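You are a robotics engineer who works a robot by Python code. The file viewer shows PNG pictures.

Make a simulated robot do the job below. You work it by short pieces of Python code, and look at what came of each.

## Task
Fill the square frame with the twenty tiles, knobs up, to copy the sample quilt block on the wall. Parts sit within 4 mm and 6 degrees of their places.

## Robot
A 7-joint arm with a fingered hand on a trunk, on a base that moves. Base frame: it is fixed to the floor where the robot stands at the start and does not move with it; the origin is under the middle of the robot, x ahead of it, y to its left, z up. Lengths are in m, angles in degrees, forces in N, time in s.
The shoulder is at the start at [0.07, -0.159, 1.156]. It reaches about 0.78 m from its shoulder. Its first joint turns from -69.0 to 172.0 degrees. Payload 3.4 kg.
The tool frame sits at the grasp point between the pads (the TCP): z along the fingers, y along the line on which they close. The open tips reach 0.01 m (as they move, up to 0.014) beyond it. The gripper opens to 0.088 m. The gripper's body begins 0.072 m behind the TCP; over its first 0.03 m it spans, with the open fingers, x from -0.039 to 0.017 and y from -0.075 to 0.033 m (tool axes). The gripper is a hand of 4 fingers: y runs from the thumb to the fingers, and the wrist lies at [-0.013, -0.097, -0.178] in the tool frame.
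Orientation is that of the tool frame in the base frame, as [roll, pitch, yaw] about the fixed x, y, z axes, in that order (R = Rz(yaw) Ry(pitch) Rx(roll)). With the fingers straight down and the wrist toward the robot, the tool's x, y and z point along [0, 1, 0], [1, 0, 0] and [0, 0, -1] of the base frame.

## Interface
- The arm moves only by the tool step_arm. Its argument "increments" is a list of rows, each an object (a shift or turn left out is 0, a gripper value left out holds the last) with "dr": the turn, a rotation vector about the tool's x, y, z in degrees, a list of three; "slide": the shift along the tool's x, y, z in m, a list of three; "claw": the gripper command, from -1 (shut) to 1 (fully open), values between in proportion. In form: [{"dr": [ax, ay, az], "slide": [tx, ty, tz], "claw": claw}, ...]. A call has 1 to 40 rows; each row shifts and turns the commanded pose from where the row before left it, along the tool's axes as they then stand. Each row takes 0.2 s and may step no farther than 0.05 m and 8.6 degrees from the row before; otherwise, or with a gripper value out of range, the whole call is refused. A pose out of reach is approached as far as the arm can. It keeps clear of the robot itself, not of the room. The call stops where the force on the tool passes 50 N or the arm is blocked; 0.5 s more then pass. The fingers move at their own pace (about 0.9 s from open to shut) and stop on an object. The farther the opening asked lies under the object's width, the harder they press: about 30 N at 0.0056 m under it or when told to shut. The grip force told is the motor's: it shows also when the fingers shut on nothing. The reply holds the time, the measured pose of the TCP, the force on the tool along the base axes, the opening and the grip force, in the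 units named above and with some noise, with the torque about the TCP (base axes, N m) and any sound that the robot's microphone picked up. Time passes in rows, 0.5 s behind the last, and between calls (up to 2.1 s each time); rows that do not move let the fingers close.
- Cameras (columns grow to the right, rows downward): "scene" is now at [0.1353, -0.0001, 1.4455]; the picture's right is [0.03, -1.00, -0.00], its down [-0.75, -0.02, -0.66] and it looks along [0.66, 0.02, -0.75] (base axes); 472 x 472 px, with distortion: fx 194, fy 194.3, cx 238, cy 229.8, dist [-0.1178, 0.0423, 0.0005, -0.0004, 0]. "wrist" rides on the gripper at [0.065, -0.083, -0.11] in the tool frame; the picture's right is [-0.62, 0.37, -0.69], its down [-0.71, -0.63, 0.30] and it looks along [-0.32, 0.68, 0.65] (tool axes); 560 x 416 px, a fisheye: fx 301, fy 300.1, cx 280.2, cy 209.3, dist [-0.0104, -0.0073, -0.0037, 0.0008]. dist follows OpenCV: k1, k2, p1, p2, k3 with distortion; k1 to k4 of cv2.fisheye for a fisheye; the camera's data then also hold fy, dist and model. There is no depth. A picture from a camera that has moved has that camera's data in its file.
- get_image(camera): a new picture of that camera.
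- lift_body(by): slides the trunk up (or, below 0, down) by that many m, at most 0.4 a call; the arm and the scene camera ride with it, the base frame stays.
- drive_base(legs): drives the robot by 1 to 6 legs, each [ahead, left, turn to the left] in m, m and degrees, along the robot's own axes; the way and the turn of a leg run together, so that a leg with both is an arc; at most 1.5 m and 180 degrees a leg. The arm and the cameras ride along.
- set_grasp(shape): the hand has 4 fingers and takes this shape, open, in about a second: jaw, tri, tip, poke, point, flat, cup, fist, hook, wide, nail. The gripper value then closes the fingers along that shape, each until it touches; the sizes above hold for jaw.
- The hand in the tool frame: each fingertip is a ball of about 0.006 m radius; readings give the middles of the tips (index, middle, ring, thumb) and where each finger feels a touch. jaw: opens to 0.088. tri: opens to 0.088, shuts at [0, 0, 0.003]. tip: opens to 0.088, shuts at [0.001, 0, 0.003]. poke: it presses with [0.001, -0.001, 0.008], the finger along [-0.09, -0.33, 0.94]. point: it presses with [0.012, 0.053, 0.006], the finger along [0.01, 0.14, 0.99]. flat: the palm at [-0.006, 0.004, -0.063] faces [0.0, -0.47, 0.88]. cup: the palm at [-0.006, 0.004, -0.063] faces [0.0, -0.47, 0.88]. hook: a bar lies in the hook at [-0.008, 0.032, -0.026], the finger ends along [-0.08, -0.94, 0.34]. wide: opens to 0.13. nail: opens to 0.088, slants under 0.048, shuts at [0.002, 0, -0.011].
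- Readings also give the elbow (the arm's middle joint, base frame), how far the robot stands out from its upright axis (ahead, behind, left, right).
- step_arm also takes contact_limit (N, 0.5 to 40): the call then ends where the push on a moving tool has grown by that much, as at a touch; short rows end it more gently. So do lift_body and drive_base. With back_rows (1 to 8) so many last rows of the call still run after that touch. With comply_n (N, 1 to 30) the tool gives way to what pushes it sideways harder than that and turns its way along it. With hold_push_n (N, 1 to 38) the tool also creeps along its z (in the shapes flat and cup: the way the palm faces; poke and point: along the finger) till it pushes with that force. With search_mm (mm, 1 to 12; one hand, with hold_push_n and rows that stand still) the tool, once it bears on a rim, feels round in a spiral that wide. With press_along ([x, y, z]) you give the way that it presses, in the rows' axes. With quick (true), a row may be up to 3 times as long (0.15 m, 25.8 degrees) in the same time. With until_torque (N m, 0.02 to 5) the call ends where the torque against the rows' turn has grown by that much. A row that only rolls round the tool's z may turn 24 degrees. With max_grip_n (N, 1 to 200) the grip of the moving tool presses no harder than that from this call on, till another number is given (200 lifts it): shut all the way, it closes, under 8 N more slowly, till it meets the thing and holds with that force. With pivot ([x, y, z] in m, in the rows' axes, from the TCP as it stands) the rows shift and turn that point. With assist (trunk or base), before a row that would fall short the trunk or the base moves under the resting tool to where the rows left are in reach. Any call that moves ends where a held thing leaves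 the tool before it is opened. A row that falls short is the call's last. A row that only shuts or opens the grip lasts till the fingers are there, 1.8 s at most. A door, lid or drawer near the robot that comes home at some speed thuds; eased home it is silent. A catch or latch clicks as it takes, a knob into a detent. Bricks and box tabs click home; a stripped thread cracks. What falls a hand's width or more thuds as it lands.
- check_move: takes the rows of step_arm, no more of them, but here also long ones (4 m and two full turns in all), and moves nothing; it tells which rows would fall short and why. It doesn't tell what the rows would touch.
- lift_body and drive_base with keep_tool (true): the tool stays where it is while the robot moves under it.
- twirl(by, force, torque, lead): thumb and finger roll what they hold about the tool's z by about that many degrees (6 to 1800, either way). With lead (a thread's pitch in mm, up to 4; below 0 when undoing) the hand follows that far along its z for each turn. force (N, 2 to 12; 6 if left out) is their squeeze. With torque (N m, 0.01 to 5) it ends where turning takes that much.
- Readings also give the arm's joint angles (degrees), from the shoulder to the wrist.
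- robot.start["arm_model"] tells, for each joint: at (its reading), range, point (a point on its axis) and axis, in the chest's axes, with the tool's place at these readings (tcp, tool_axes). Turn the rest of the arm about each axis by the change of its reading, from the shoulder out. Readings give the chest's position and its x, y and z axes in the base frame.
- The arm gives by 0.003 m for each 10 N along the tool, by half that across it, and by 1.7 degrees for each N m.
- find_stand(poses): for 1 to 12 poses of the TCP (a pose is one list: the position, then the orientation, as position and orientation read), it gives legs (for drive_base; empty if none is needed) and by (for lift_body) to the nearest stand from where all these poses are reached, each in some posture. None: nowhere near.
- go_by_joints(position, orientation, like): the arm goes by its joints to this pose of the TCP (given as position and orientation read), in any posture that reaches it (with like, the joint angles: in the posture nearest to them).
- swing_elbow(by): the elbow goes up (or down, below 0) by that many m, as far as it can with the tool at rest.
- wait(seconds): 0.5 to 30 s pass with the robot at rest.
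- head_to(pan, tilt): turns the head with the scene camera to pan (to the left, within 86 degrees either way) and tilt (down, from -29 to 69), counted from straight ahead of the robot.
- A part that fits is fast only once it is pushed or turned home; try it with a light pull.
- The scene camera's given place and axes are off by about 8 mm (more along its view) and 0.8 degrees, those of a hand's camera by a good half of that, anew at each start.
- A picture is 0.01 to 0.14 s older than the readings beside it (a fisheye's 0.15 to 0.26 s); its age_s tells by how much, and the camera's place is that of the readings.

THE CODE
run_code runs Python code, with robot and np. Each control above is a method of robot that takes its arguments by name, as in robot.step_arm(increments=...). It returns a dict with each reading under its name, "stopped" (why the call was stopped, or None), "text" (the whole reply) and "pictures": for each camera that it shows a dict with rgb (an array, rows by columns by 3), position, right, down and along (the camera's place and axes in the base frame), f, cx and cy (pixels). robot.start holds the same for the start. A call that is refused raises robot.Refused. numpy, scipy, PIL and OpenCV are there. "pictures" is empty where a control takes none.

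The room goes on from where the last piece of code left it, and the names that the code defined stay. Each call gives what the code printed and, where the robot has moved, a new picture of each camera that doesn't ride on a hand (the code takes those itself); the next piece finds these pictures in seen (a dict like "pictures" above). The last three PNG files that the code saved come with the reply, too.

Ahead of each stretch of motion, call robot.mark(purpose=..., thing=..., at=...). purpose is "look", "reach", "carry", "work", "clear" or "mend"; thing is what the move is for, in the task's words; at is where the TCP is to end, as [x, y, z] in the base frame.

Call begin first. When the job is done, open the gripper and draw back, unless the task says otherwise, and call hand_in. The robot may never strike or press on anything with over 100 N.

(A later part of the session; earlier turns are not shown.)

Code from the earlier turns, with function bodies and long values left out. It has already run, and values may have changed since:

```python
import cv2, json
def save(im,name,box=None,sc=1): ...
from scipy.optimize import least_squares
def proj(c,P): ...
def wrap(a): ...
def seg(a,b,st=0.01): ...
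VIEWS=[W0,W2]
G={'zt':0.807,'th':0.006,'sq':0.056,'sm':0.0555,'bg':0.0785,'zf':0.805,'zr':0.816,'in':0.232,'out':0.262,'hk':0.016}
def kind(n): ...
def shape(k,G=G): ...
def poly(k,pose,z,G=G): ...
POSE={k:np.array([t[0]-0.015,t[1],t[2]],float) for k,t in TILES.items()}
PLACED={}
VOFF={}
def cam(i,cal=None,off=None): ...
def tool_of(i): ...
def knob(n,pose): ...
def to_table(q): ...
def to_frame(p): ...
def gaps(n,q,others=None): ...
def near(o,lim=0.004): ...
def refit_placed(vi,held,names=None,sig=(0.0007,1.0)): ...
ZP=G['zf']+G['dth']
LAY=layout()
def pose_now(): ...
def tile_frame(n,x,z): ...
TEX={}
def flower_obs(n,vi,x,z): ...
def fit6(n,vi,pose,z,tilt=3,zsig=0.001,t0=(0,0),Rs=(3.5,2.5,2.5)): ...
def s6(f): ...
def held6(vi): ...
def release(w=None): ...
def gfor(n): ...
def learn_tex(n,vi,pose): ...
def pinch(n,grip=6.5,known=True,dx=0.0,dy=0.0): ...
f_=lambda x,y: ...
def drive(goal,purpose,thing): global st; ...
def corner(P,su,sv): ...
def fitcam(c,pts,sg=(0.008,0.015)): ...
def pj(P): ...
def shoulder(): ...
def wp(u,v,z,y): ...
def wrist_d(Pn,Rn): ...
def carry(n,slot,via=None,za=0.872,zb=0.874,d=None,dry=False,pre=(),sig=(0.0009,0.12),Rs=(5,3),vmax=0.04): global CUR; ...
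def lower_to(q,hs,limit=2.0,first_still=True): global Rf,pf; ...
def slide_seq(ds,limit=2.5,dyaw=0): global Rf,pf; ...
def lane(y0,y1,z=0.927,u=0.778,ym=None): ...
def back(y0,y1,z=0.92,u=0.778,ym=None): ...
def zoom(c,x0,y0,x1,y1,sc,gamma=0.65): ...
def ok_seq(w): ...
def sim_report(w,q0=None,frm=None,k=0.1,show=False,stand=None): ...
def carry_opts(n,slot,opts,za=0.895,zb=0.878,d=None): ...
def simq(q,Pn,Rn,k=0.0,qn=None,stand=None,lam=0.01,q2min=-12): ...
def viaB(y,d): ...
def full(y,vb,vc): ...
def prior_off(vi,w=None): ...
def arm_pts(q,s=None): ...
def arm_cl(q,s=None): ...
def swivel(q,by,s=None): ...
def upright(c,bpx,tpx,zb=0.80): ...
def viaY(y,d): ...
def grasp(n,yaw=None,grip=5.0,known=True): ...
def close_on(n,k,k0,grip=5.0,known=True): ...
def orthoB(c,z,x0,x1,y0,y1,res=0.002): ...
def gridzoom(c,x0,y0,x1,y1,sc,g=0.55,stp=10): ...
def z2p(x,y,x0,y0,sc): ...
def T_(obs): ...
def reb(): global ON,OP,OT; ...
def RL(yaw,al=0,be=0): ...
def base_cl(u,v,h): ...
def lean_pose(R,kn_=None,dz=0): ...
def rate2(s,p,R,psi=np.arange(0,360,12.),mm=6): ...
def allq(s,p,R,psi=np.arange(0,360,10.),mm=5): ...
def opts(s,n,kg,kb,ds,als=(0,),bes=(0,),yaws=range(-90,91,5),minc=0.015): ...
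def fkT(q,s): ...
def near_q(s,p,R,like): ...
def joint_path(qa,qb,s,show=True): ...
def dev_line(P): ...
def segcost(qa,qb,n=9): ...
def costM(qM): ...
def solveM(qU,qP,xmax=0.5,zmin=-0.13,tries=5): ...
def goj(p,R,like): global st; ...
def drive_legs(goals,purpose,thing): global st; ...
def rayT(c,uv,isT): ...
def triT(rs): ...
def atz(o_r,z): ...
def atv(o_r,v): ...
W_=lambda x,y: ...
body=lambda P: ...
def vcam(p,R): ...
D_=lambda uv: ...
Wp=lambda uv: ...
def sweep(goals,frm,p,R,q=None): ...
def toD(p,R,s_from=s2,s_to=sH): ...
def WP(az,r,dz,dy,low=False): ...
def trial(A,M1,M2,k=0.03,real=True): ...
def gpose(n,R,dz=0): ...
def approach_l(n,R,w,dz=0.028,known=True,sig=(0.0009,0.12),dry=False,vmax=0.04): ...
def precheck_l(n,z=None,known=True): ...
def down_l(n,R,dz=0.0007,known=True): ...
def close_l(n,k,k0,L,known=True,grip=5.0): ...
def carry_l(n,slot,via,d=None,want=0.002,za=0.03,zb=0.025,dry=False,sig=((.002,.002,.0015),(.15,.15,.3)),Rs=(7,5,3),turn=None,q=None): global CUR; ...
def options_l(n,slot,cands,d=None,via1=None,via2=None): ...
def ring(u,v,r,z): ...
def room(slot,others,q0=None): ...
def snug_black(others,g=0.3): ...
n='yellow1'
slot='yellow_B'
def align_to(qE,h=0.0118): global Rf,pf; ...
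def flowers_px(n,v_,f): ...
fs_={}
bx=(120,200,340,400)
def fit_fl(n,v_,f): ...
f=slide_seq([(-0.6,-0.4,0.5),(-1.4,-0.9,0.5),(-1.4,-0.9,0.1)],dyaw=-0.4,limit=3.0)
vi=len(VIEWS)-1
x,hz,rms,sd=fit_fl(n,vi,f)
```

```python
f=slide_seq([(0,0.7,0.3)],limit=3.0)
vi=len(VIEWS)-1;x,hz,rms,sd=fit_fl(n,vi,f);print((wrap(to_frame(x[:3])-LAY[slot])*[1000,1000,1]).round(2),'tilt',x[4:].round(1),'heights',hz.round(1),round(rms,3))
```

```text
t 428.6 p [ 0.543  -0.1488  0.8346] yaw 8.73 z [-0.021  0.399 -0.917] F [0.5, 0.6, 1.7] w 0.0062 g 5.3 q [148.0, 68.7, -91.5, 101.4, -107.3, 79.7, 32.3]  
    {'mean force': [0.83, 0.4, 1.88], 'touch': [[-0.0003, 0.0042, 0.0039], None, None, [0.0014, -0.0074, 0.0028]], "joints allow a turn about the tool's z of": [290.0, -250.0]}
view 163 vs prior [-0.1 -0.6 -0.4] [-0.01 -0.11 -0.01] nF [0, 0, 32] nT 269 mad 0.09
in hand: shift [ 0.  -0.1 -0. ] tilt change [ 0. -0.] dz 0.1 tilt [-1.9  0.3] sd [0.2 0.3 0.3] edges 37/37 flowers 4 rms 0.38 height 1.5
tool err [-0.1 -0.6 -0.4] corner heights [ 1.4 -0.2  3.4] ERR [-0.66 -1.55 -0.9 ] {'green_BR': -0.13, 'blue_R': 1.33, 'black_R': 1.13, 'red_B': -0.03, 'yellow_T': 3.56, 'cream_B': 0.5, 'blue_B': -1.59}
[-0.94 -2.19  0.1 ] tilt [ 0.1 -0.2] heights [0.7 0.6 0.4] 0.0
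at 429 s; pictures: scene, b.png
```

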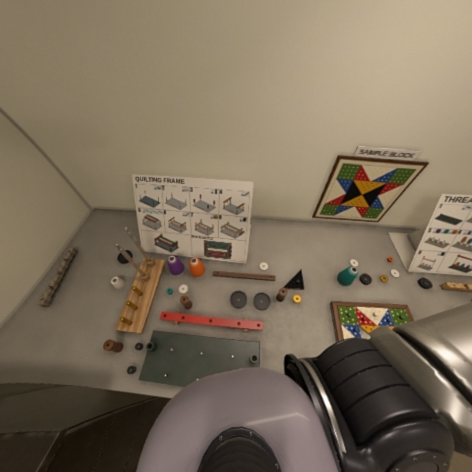

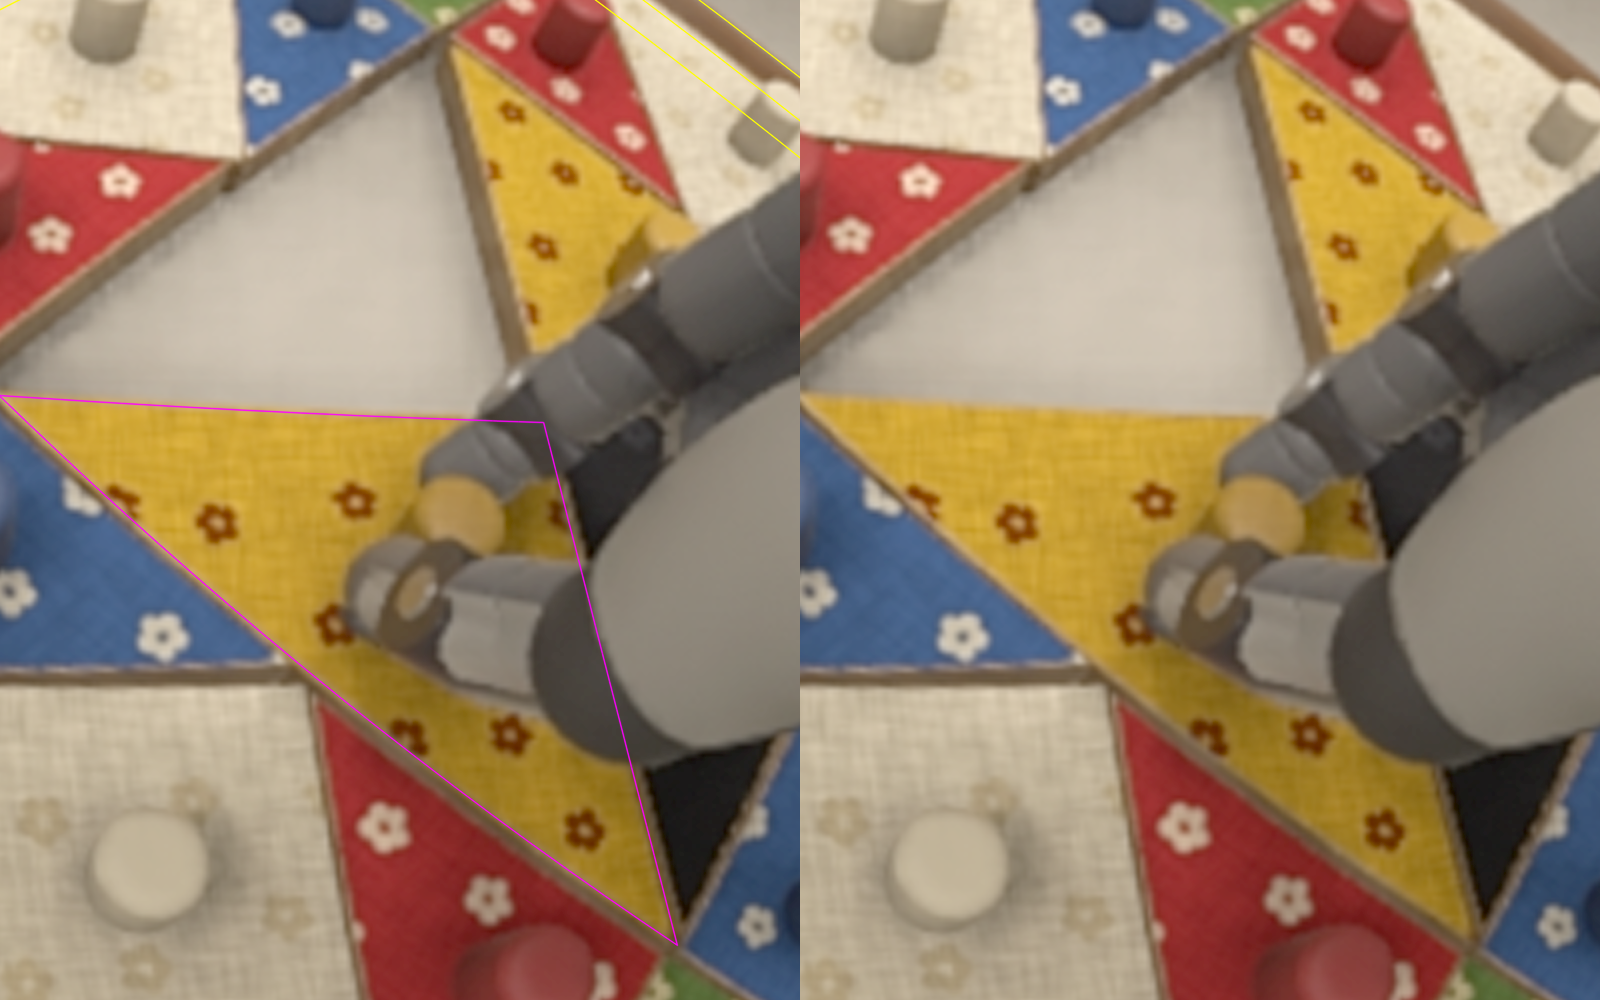

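```python
f=slide_seq([(0.1,0.9,0.6)],limit=3.0)
vi=len(VIEWS)-1;x,hz,rms,sd=fit_fl(n,vi,f);print((wrap(to_frame(x[:3])-LAY[slot])*[1000,1000,1]).round(2),'tilt',x[4:].round(1),'heights',hz.round(1),round(rms,3))
```

```text
t 429.4 p [ 0.5427 -0.148   0.8342] yaw 8.76 z [-0.023  0.4   -0.916] F [-0.1, -1.2, 2.6] w 0.0063 g 5.1 q [148.0, 68.5, -91.4, 101.7, -107.2, 79.5, 32.2]  
    {'mean force': [0.63, -0.71, 2.74], 'touch': [[-0.0005, 0.0036, 0.0029], None, None, [-0.0003, -0.0086, 0.0045]], "joints allow a turn about the tool's z of": [300.0, -250.0]}
view 164 vs prior [ 0.1 -0.3 -0.6] [-0.05 -0.08 -0.03] nF [0, 0, 32] nT 266 mad 0.09
in hand: shift [-0.1 -0.4  0.1] tilt change [ 0.1 -0.2] dz -0.0 tilt [-1.9  0.1] sd [0.2 0.3 0.3] edges 37/37 flowers 4 rms 0.39 height 1.4
tool err [ 0.1 -0.2 -0.6] corner heights [ 1.4 -0.3  3.2] ERR [-0.55 -1.31 -0.83] {'green_BR': 0.1, 'blue_R': 1.37, 'black_R': 1.26, 'red_B': 0.14, 'yellow_T': 3.28, 'cream_B': 0.6, 'green_BL': 3.98, 'blue_B': -1.49}
[-0.94 -1.98  0.32] tilt [ 0.4 -0.1] heights [0.8 1.1 0.3] 0.036
at 429 s; pictures: scene, b.png
```

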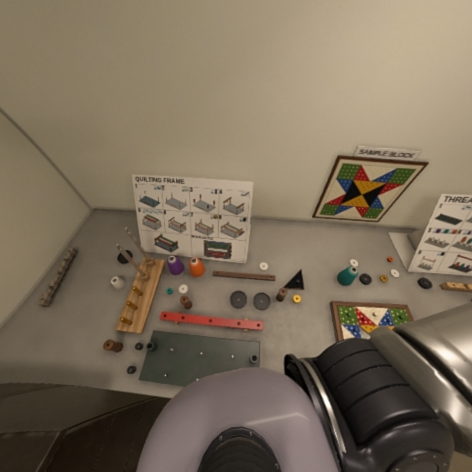

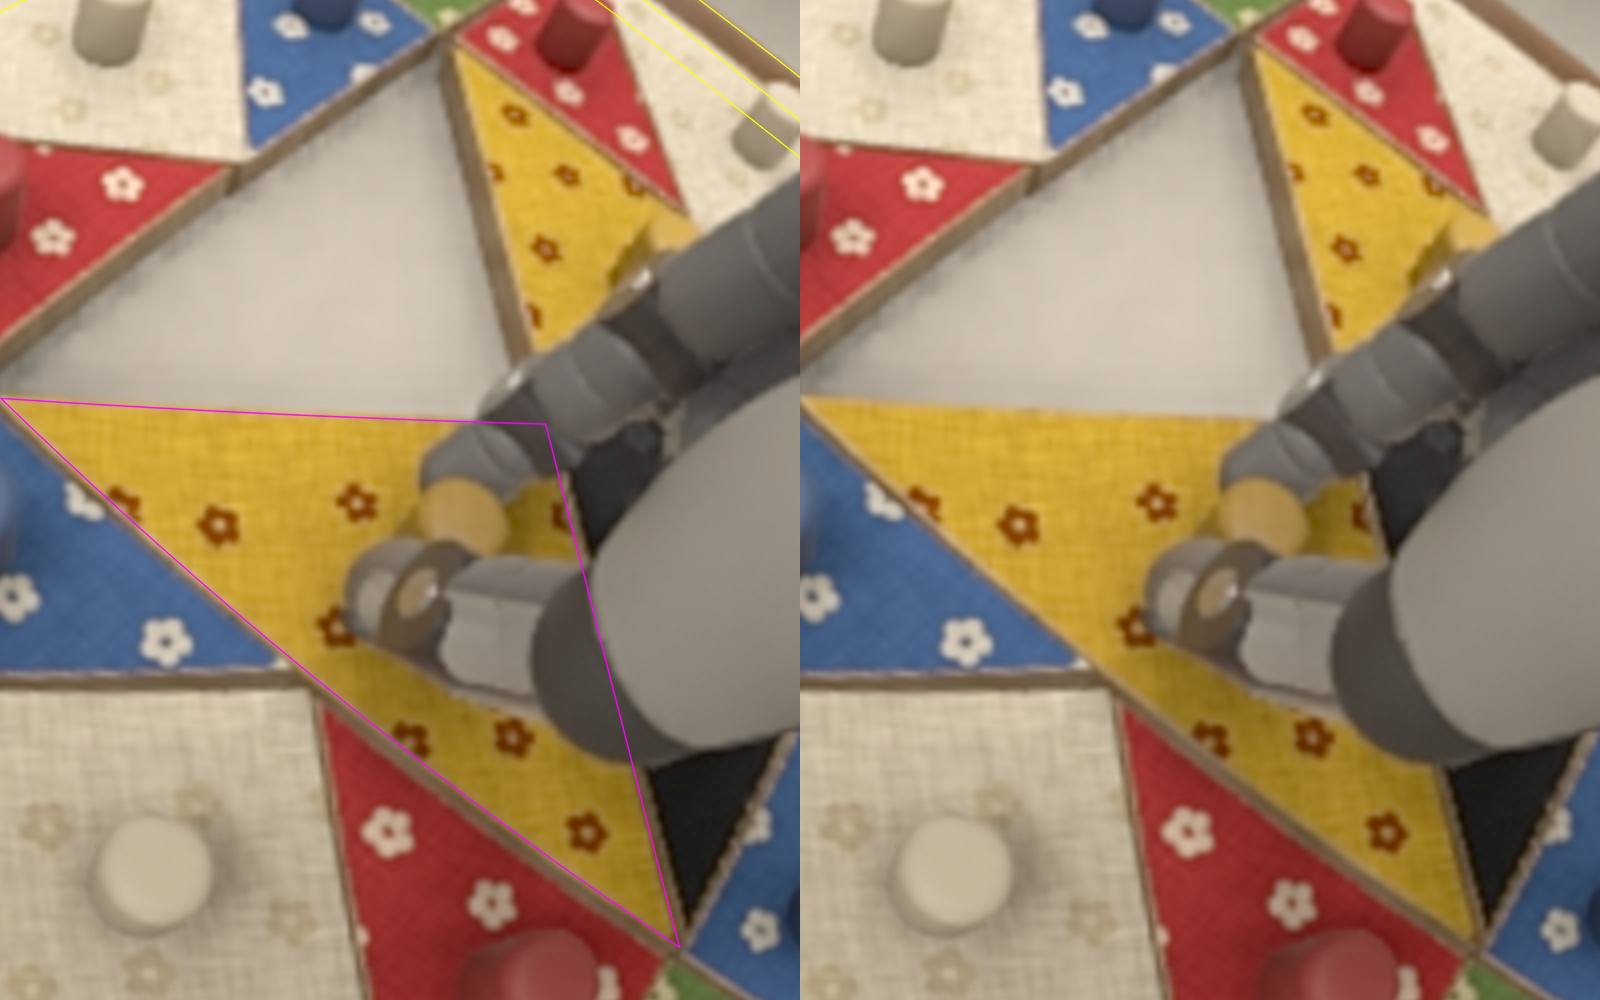

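```python
f=slide_seq([(0.1,0,2.0),(0.3,0.6,2.0),(0.3,0.6,1.1)],limit=4.0)
vi=len(VIEWS)-1;x,hz,rms,sd=fit_fl(n,vi,f);print((wrap(to_frame(x[:3])-LAY[slot])*[1000,1000,1]).round(2),'tilt',x[4:].round(1),'heights',hz.round(1),round(rms,3))
```

```text
t 430.8 p [ 0.543  -0.1476  0.8344] yaw 8.72 z [-0.021  0.401 -0.916] F [-0.2, -0.1, -0.1] w 0.007 g 4.8 q [147.9, 68.3, -91.4, 102.0, -107.2, 79.7, 32.1]  
    {'mean force': [-0.34, 0.26, -0.46], 'touch': [[0.0001, 0.0031, 0.0027], None, None, [0.0003, -0.0081, 0.0014]], "joints allow a turn about the tool's z of": [300.0, -250.0]}
view 165 vs prior [0.3 0.3 0.2] [ 0.02 -0.13 -0.05] nF [0, 0, 32] nT 268 mad 0.09
in hand: shift [-0.1 -0.3  1.4] tilt change [ 0.5 -0.7] dz -0.7 tilt [-1.3 -0.6] sd [0.2 0.5 0.3] edges 37/37 flowers 3 rms 0.28 height 2.0
tool err [0.3 0.4 0.2] corner heights [2.4 0.5 3. ] ERR [ 0.13 -0.58  0.57] {'green_BR': 1.93, 'blue_R': 0.89, 'black_R': 1.34, 'red_B': 1.43, 'yellow_T': 2.42, 'cream_B': 1.25, 'green_BL': 3.69, 'blue_B': -0.91}
[-0.41 -1.4   1.52] tilt [ 0.5 -1. ] heights [2.1 1.6 0.6] 0.033
at 431 s; pictures: scene, b.png
```

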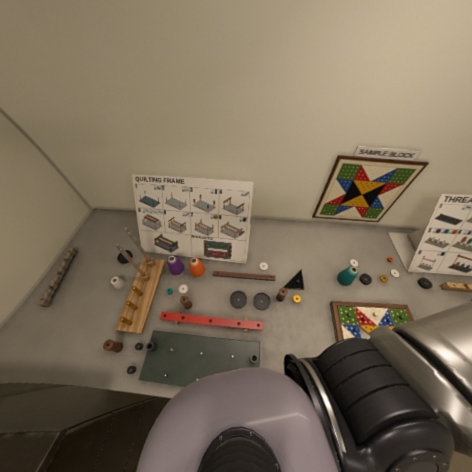

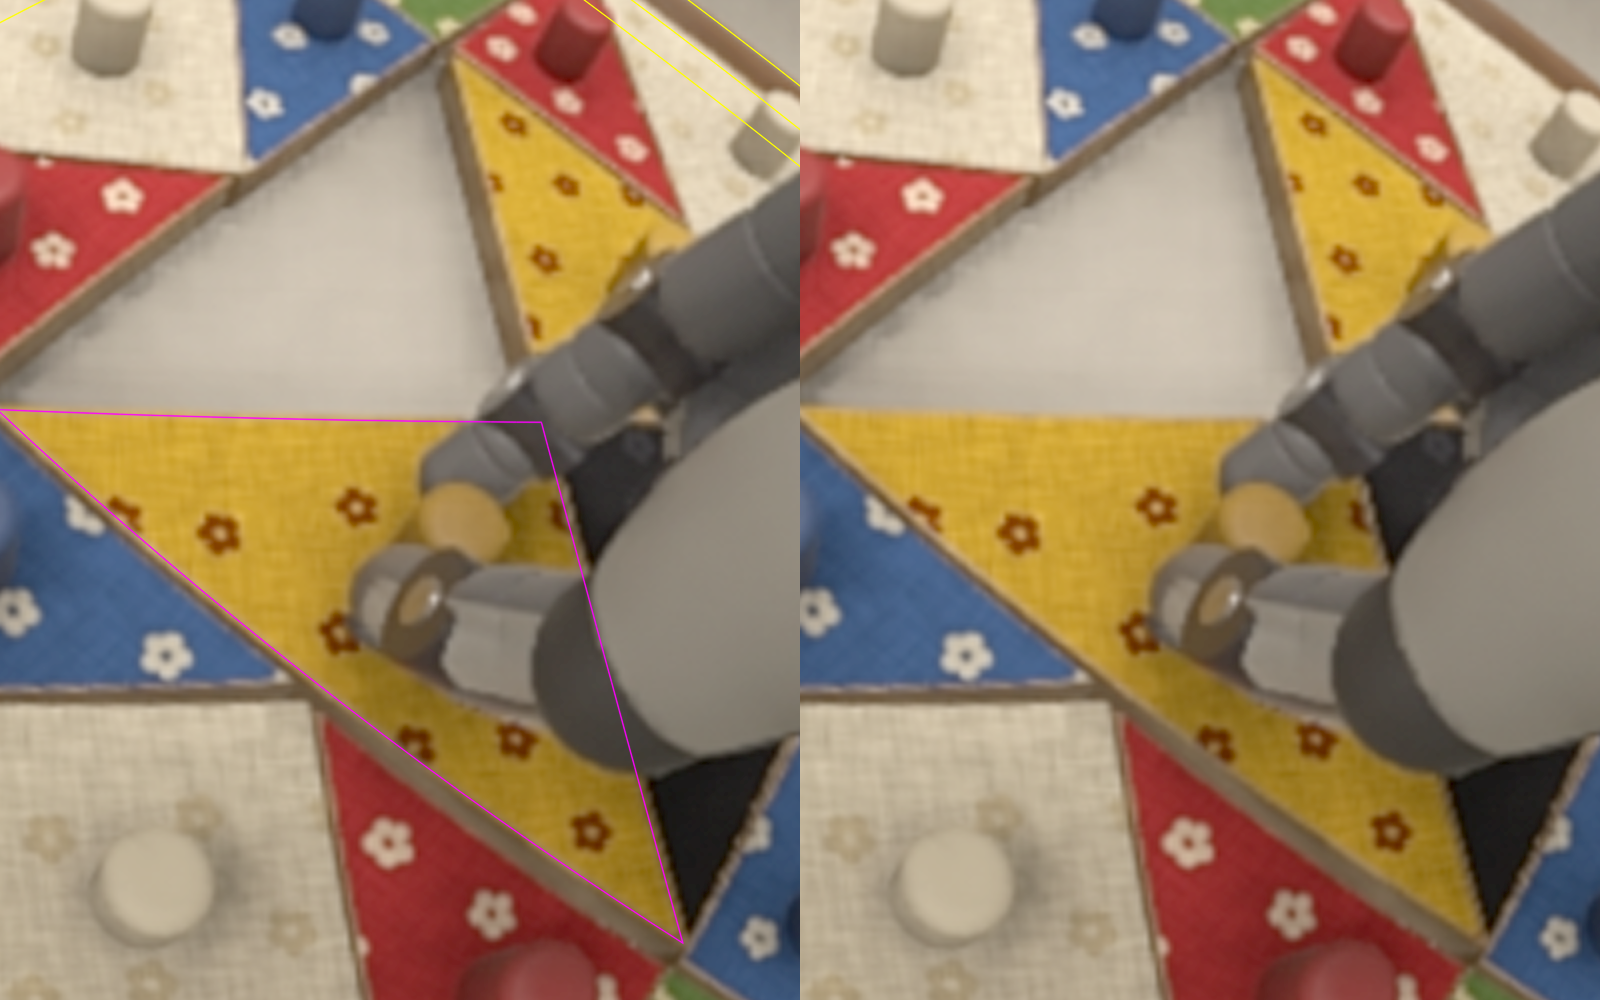

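```python
f=release(w=0.02);vi=len(VIEWS)-1
ff=fit6(n,vi,to_table(PLACED[slot]),ZP,tilt=2,zsig=0.002);x,hz,rms,sd=fit_fl(n,vi,ff);print((wrap(to_frame(x[:3])-LAY[slot])*[1000,1000,1]).round(2),'tilt',x[4:].round(1),'heights',hz.round(1),round(rms,3))
print(refit_placed(vi,None) if 0 else '');q_,r=room('black_L',PLACED);print((q_-LAY['black_L'])*[1000,1000,1],r,near(gaps('black_L',q_)))
```

```text
t 432.2 p [ 0.543  -0.1477  0.8345] yaw 8.72 z [-0.021  0.401 -0.916] F [-0.2, 0.3, 0.2] w 0.0189 g 0.0 q [147.9, 68.3, -91.4, 102.0, -107.2, 79.7, 32.1]  
    {'mean force': [0.02, 0.0, 0.0], "joints allow a turn about the tool's z of": [300.0, -250.0]}
view 166 vs prior [ 0.1 -0.1  0.1] [-0.01 -0.09 -0.02] nF [0, 0, 32] nT 257 mad 0.09
released ERR [ 0.41 -1.11  1.43] 29 / 34 flat? dz 1.3 tilt [-1.8  0.2] sd [0.3 0.5 0.3] edges 34/34 flowers 2 rms 0.25 {'green_BR': 3.03, 'blue_R': 0.12, 'black_R': -0.01, 'red_B': 1.69, 'yellow_T': 2.26, 'cream_B': 1.49, 'blue_B': -0.71} refit {'green_BR': ([0.1, 0.2, 0.2], 6, 6), 'cream_R': ([-0.0, 0.1, -0.1], 14, 14), 'blue_R': ([0.2, -0.1, 0.0], 14, 14), 'green_TL': ([-0.0, 0.3, 0.1], 14, 14), 'cream_L': ([0.0, -0.0, -0.1], 35, 36), 'blue_L': ([0.0, -0.0, 0.1], 19, 19), 'cream_T': ([0.1, 0.3, -0.0], 11, 11), 'red_T': ([-0.1, -0.0, -0.1], 16, 16), 'red_B': ([0.3, 0.2, 0.1], 11, 11), 'yellow_T': ([-0.0, 0.0, -0.0], 8, 8), 'cream_B': ([0.0, 0.1, 0.0], 33, 33), 'green_BL': ([0.1, 0.0, -0.0], 35, 35), 'red_L': ([0.1, 0.0, 0.0], 25, 25), 'blue_B': ([-0.6, -0.0, -0.9], 17, 17)}
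[-0.31 -1.34  1.55] tilt [-1.8  0.4] heights [ 0.5 -0.8  2.5] 0.0

[-0.3696 -0.8228  0.5594] 1.950304590707927 {'green_TL': 2.15, 'cream_L': 2.27, 'blue_L': 1.95, 'black_R': 2.03, 'red_T': 3.83, 'yellow_T': 1.95, 'green_BL': 2.14, 'red_L': 3.17, 'blue_B': 2.64, 'yellow_B': 1.95}
at 432 s; pictures: scene, a.png
```

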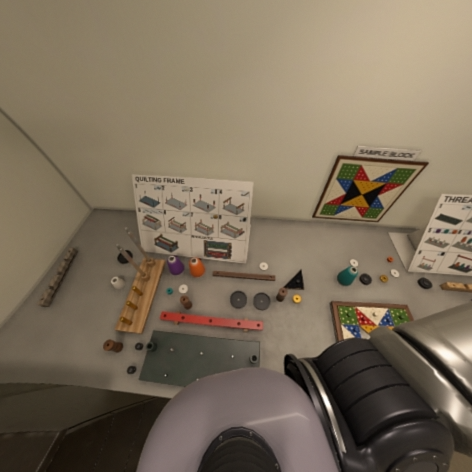

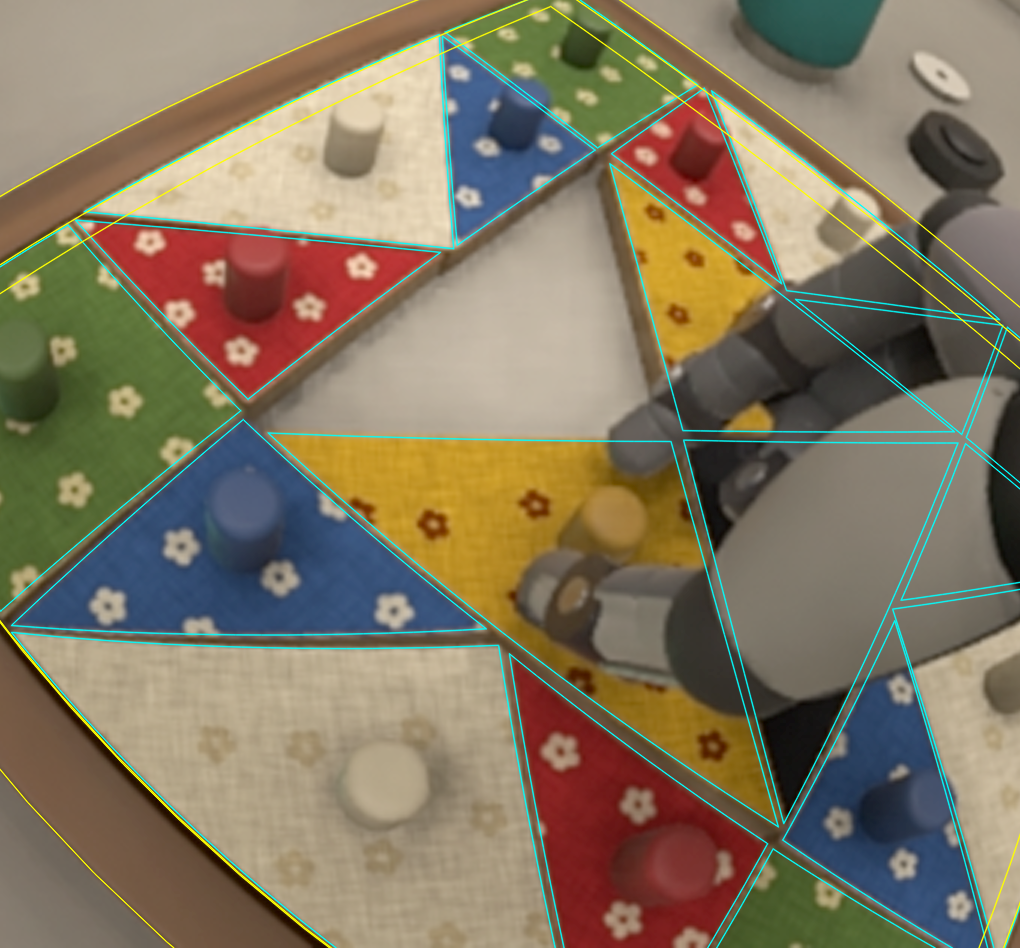

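```python
n='black2';slot='black_L';vi=len(VIEWS)-1;ims=[]
for yp in (0,20,40,60,80,100):
    R=RL(yp,24,2);p,_=lean_pose(R,np.r_[knob(n,to_table(LAY[slot])),ZP+0.022]);c=vcam(p,R);im=VIEWS[165]['rgb'].copy()
    P=poly('bg',to_table(LAY[slot]),ZP+0.012);cv2.polylines(im,[np.round(proj(c,np.vstack([seg(a,b) for a,b in zip(P,np.roll(P,-1,0))]))).astype(np.int32)],True,(255,0,255),1);cv2.putText(im,str(yp),(110,150),0,0.7,(0,255,255),2);ims.append(im[120:416,100:420])
save(np.vstack([np.hstack(ims[:3]),np.hstack(ims[3:])]),'a.png')
options_l(n,slot,[(-40,24,2),(-20,24,2),(0,24,2),(20,24,2),(40,24,2),(55,24,2)],via1=[(0.66,-0.05,0.885,0.6)],via2=[(0.67,-0.02,0.885,0.5)])
```

```text
black2 black_L turn 43
-40 24 2 [120.  44.  -7. 140.  -0.  71.  15.] [126.  62. -73. 112. -94.  83.  31.] hand 0.024 spools path 0.023 arm 0.088 wrist 0.403 0.206 rows 14 12 row 3, 4, 5, 6 (row 3: joint 4 at its end (1 is at the shoulder); shor
-20 24 2 [126.  44. -19. 137. -24.  60.  14.] [ 129.   61.  -71.  105. -109.   79.   28.] hand 0.038 spools path 0.038 arm 0.107 wrist 0.403 0.231 rows 14 12 None
0 24 2 [127.  41. -25. 130. -50.  52.  21.] [ 123.   58.  -64.   99. -120.   79.   23.] hand 0.050 spools path 0.039 arm 0.113 wrist 0.403 0.264 rows 14 12 None
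20 24 2 [126.  37. -28. 122. -75.  50.  32.] [ 115.   52.  -58.   97. -128.   79.   16.] hand 0.059 spools path 0.042 arm 0.076 wrist 0.403 0.300 rows 14 12 None
40 24 2 [121.  31. -28. 112. -95.  55.  40.] [ 111.   45.  -54.   97. -136.   76.    8.] hand 0.043 teal path 0.043 arm 0.051 wrist 0.403 0.332 rows 14 12 None
55 24 2 [ 117.   27.  -28.  105. -107.   60.   43.] [ 109.   39.  -52.   99. -141.   72.    1.] hand 0.039 teal path 0.039 arm 0.044 wrist 0.403 0.351 rows 14 12 None
at 432 s; pictures: scene, a.png
```

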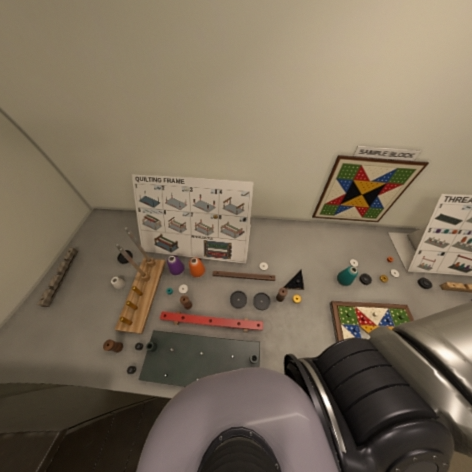

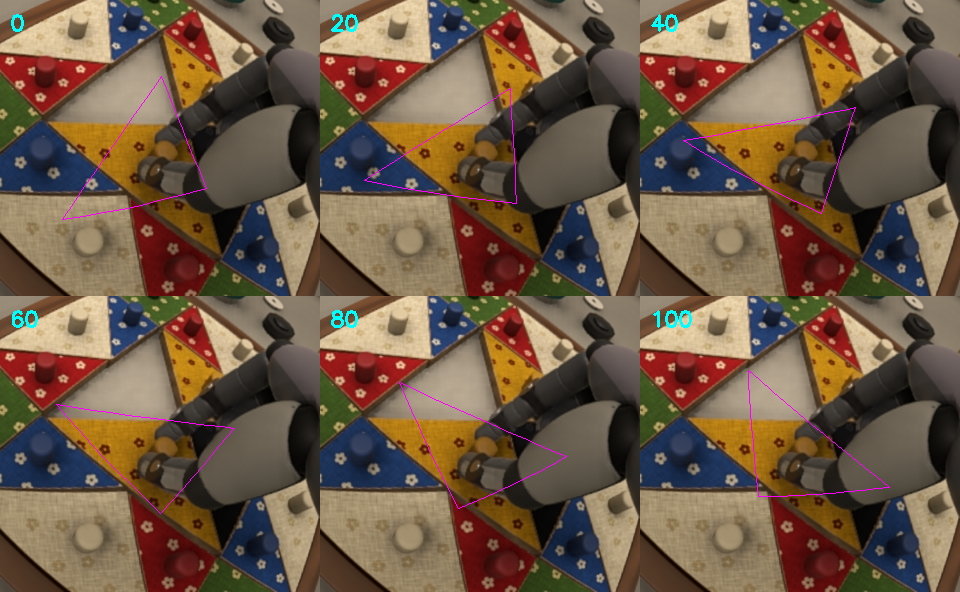

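```python
p0,R0_=pose_now();RK=RL(-18,24,2);h=gpose(n,RK,0.028)
w=[(p0+[0,0,0.036],R0_),(np.array([0.67,-0.06,0.872]),RL(-3,24,2)),(np.array([0.745,0.04,0.866]),RL(-14,24,2))]
approach_l(n,RK,w,dry=True)
f=approach_l(n,RK,w,known=False)
```

```text
([13, 10, 19, 29, 38, 27, 28, 29, 39, 48, 68, 77, 63, 57], np.float64(9.7)) (array([134.7186,  40.8724, -24.5856, 140.308 , -26.4936,  56.0229,  14.8528]), 'rows 13 minq2 41 armclear 0.130 elbowz 1.23 hand 0.024 wrist 0.246')
rows 13 clear (np.float64(0.024), np.str_('teal'), 9) short None
([13, 10, 19, 29, 38, 27, 28, 29, 39, 48, 68, 77, 63, 57], np.float64(9.7)) (array([134.7186,  40.8724, -24.5856, 140.308 , -26.4936,  56.0229,  14.8528]), 'rows 13 minq2 41 armclear 0.130 elbowz 1.23 hand 0.024 wrist 0.246')
t 435.3 p [0.7719 0.0897 0.8468] yaw -17.82 z [ 0.148  0.375 -0.915] F [-0.8, 0.6, 0.4] w 0.0227 g 0.1 q [137.6, 44.3, -24.8, 140.6, -24.7, 53.7, 9.8]  
    {'mean force': [0.15, 0.09, 0.25], "joints allow a turn about the tool's z of": [230.0, -320.0]}
('elbow', array([ 0.672, -0.035,  1.285]), 'fore 0.128 spools', 'upper 0.285')
seen black2 [   0.7745    0.0928 -133.9586] moved [ 0.4 -0.1 -0.2] score 0.62 29 / 30 3 size ratio 1.007
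flowers (6, 6)
at 435 s; pictures: scene, a.png
```

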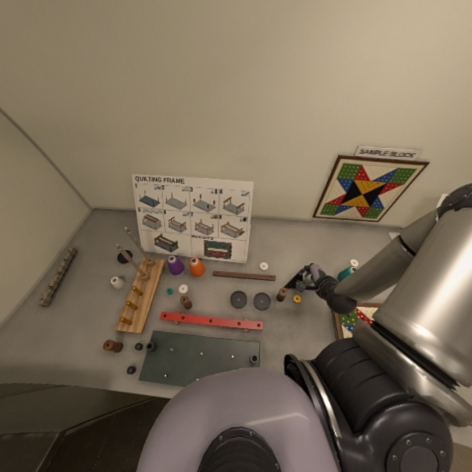

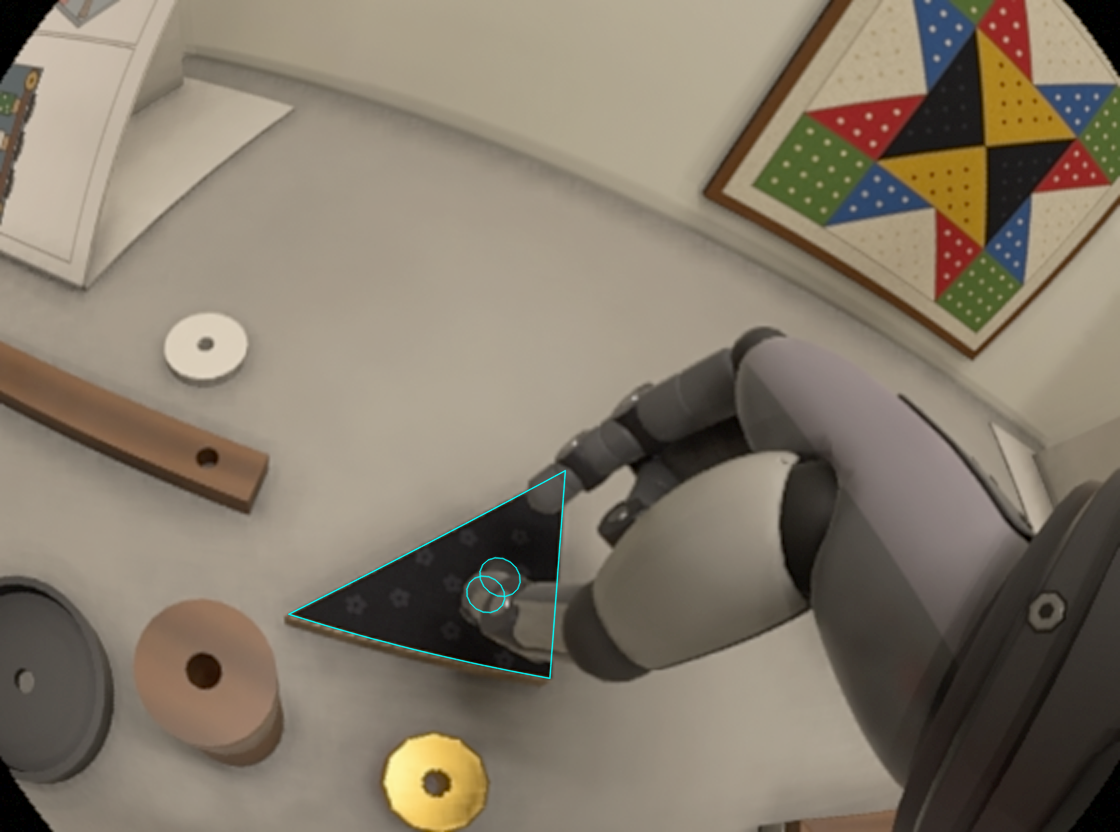

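```python
vh=len(VIEWS)-1;TEX.pop(n,None);ff=fit6(n,vh,POSE[n],G['zt'],tilt=0.01,zsig=0.003);print(s6(ff));zo=ff['x'][3]*0.8
VOFF[vh]=VOFF[vh]+[0,0,-zo,0,0,0];POSE[n]=fit6(n,vh,POSE[n],G['zt'],tilt=0.01,zsig=0.00002)['x'][:3];print(learn_tex(n,vh,POSE[n]))
k,k0,f,L=down_l(n,RK,0.0007,False)
```

```text
dz 0.9 tilt [ 0. -0.] sd [0.3 0.  0. ] edges 31/31 flowers 0 rms 0.00
(6, 6)
t 437.2 p [0.7709 0.0885 0.8212] yaw -17.83 z [ 0.156  0.376 -0.914] F [0.1, 0.5, 0.0] w 0.0227 g 0.0 q [129.8, 48.4, -20.3, 136.7, -25.9, 56.2, 8.0]  
    {'mean force': [0.1, 0.25, -0.09], "joints allow a turn about the tool's z of": [350.0, -310.0]}
knob off the pinch point (side, along, up) [-0.5 -0.8 -0.1] by the earlier fit [ 0.  -0.  -0.7] dz 0.6 tilt [-0. -0.] sd [0.2 0.  0. ] edges 25/25 flowers 4 rms 0.06
at 437 s; pictures: scene, b.png
```

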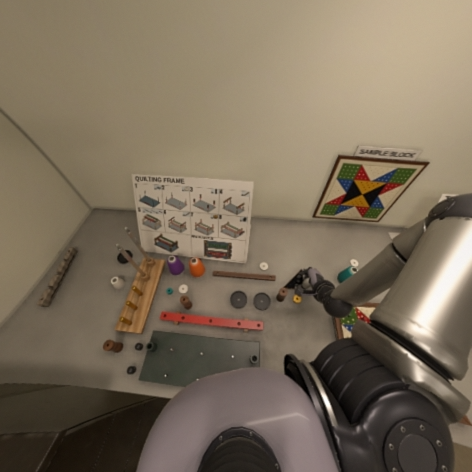

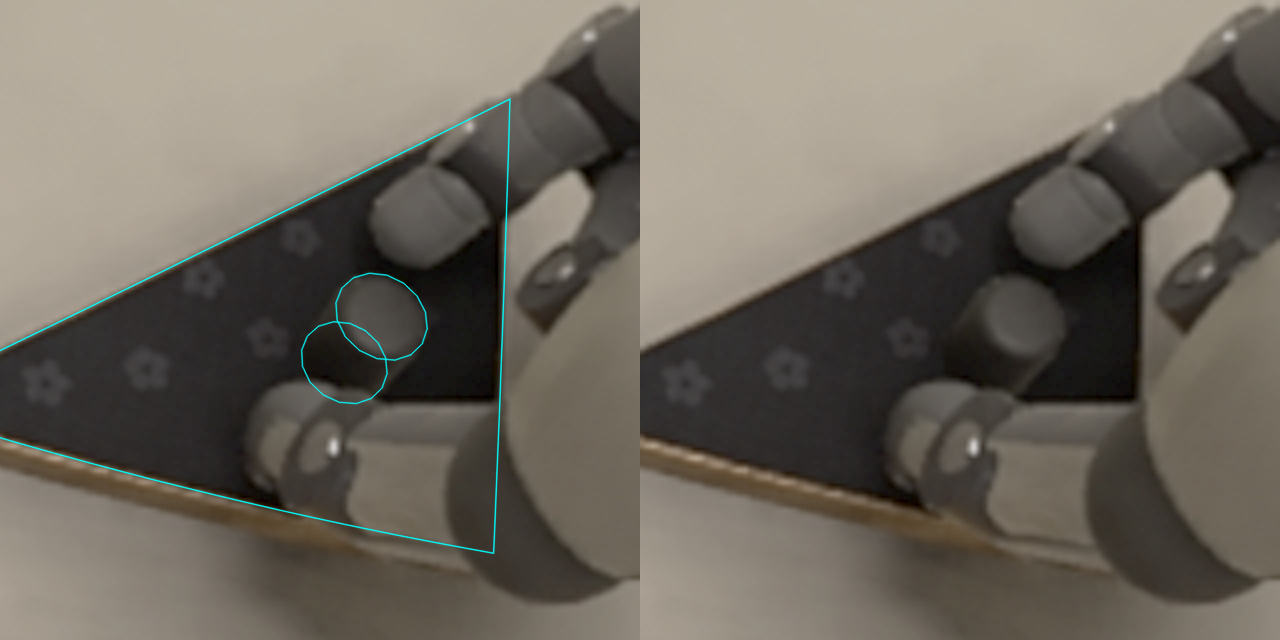

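```python
POSE[n]=f['x'][:3];d=pose_now()[1].T@(L@[-0.0005,-0.0005,0.0003]);ok=pinch(n,5.0,False,*[float(a) for a in d]);print(ok)
```

```text
t 439.1 p [0.7714 0.0876 0.8202] yaw -17.83 z [ 0.156  0.376 -0.914] F [-0.2, 0.4, -1.3] w 0.0044 g 4.9 q [130.1, 48.5, -20.6, 136.8, -26.2, 56.2, 8.1]  
    {'mean force': [-0.06, -0.03, 0.13], 'touch': [[-0.0002, 0.0046, 0.0042], None, None, [-0.0002, -0.0066, 0.0033]], "joints allow a turn about the tool's z of": [350.0, -310.0]}
tile moved [-0.1  0.1 -0.2] knob in tool [-0.6 -1.3  2.3] dz 0.2 tilt [ 0.1 -1.2] sd [0.5 0.5 0.6] edges 32/32 flowers 4 rms 0.13 tips [[1.3, 8.4, 4.4], [-0.7, -12.0, 2.9]]
True
at 439 s; pictures: scene, b.png
```

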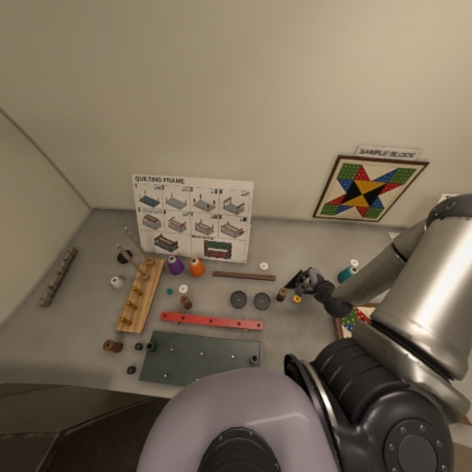

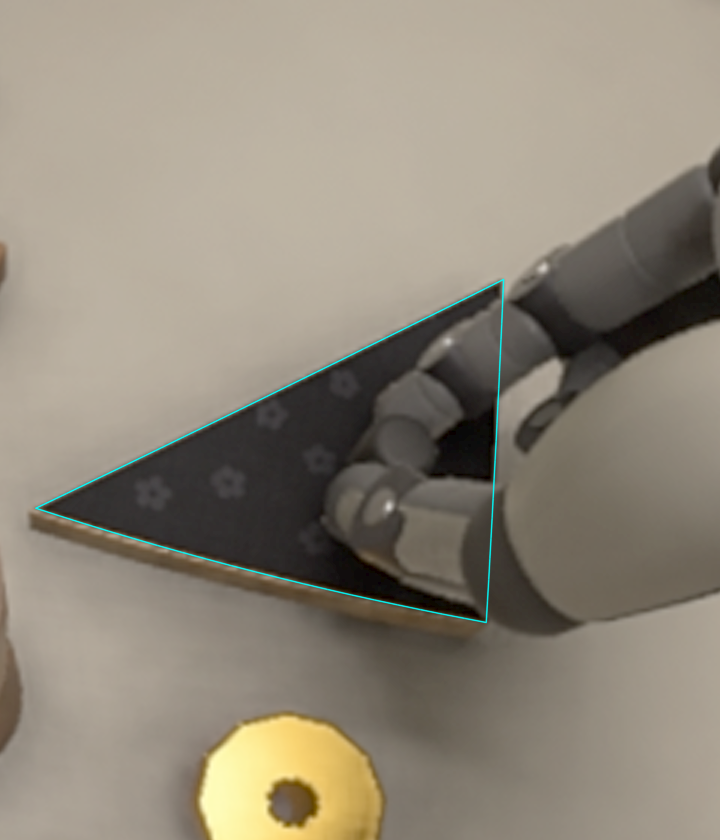

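```python
qE,r=room(slot,PLACED);via=[(0.745,0.035,0.866,0.15),(0.66,-0.058,0.874,0.65)]
carry_l(n,slot,via,q=qE,want=0.0,za=0.025,zb=0.025,dry=True)
f=carry_l(n,slot,via,q=qE,want=0.0,za=0.025,zb=0.025)
```

```text
target [ -0.0004   0.0374 -89.4406] {'green_TL': 2.15, 'cream_L': 2.27, 'blue_L': 1.95, 'black_R': 2.03, 'red_T': 3.83, 'yellow_T': 1.95, 'green_BL': 2.14, 'red_L': 3.17, 'blue_B': 2.64, 'yellow_B': 1.95} entry [0. 0. 0.] {'green_TL': 2.15, 'cream_L': 2.27, 'blue_L': 1.95, 'black_R': 2.03, 'red_T': 3.83, 'yellow_T': 1.95, 'green_BL': 2.14, 'red_L': 3.17, 'blue_B': 2.64, 'yellow_B': 1.95} turn 44 
 ([22, 22, 20, 28, 35, 27, 22, 17, 18, 19, 17, 15, 13], np.float64(12.4)) (array([ 133.9437,   57.9892,  -75.4618,  106.0678, -113.107 ,   77.9544,   28.4731]), 'rows 12 minq2 43 armclear 0.116 elbowz 1.24 hand 0.028 wrist 0.249')
rows 12 clear (np.float64(0.027), np.str_('teal'), 9) short None
target [ -0.0004   0.0374 -89.4406] {'green_TL': 2.15, 'cream_L': 2.27, 'blue_L': 1.95, 'black_R': 2.03, 'red_T': 3.83, 'yellow_T': 1.95, 'green_BL': 2.14, 'red_L': 3.17, 'blue_B': 2.64, 'yellow_B': 1.95} entry [0. 0. 0.] {'green_TL': 2.15, 'cream_L': 2.27, 'blue_L': 1.95, 'black_R': 2.03, 'red_T': 3.83, 'yellow_T': 1.95, 'green_BL': 2.14, 'red_L': 3.17, 'blue_B': 2.64, 'yellow_B': 1.95} turn 44 
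 ([22, 22, 20, 28, 35, 27, 22, 17, 18, 19, 17, 15, 13], np.float64(12.4)) (array([ 133.9437,   57.9892,  -75.4618,  106.0678, -113.107 ,   77.9544,   28.4731]), 'rows 12 minq2 43 armclear 0.116 elbowz 1.24 hand 0.028 wrist 0.249')
t 442.2 p [ 0.5747 -0.1138  0.8495] yaw 26.00 z [-0.162  0.365 -0.917] F [-0.4, -0.4, -0.1] w 0.0038 g 5.1 q [139.3, 58.5, -78.3, 106.8, -115.3, 75.3, 29.0]  
    {'mean force': [0.08, -0.19, 0.23], 'touch': [[0.0008, 0.0043, 0.0037], None, None, [-0.0003, -0.0067, 0.0028]], "joints allow a turn about the tool's z of": [310.0, -250.0]}
('elbow', array([ 0.622, -0.101,  1.251]), 'fore 0.189 rodsR', 'upper 0.286')
view 170 vs prior [-1.  -0.4 -0.7] [ 0.06 -0.16 -0.22] nF [0, 0, 26] nT 290 mad 0.11
in hand: shift [-0.3  0.5  2. ] tilt change [-0.2 -0.9] dz -0.1 tilt [-0.1 -1. ] sd [0.4 0.4 0.5] edges 35/36 flowers 5 rms 0.23 height 14.4
refit {'red_R': ([-0.6, -0.1, -0.2], 20, 20), 'cream_R': ([0.4, 0.0, 0.2], 13, 13), 'blue_T': ([0.6, 0.1, 0.1], 6, 6), 'green_TL': ([-0.1, -0.1, 0.0], 15, 15), 'cream_L': ([-0.1, -0.0, -0.0], 38, 39), 'blue_L': ([-0.2, -0.4, -0.1], 11, 11), 'black_R': ([0.3, 0.2, 0.6], 29, 31), 'yellow_T': ([0.2, -0.6, -0.4], 16, 16), 'cream_B': ([0.0, -0.0, -0.1], 21, 21), 'green_BL': ([-0.1, 0.0, -0.1], 34, 34), 'red_L': ([-0.0, -0.0, -0.1], 20, 20), 'blue_B': ([-0.1, 0.0, -0.1], 25, 25), 'yellow_B': ([0.0, 0.2, 0.2], 26, 34)}
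target [  0.       0.0382 -90.    ] {'green_TL': 1.55, 'cream_L': 1.45, 'blue_L': 1.25, 'black_R': 2.39, 'red_T': 3.28, 'yellow_T': 2.62, 'green_BL': 2.28, 'red_L': 1.84, 'blue_B': 3.29, 'yellow_B': 2.28} entry [ 0.  -0.3  0. ] {'green_TL': 1.89, 'cream_L': 1.79, 'blue_L': 1.59, 'black_R': 2.15, 'red_T': 3.28, 'yellow_T': 2.38, 'green_BL': 2.28, 'red_L': 2.18, 'blue_B': 3.28, 'yellow_B': 2.04}
at 442 s; pictures: scene, a.png
```

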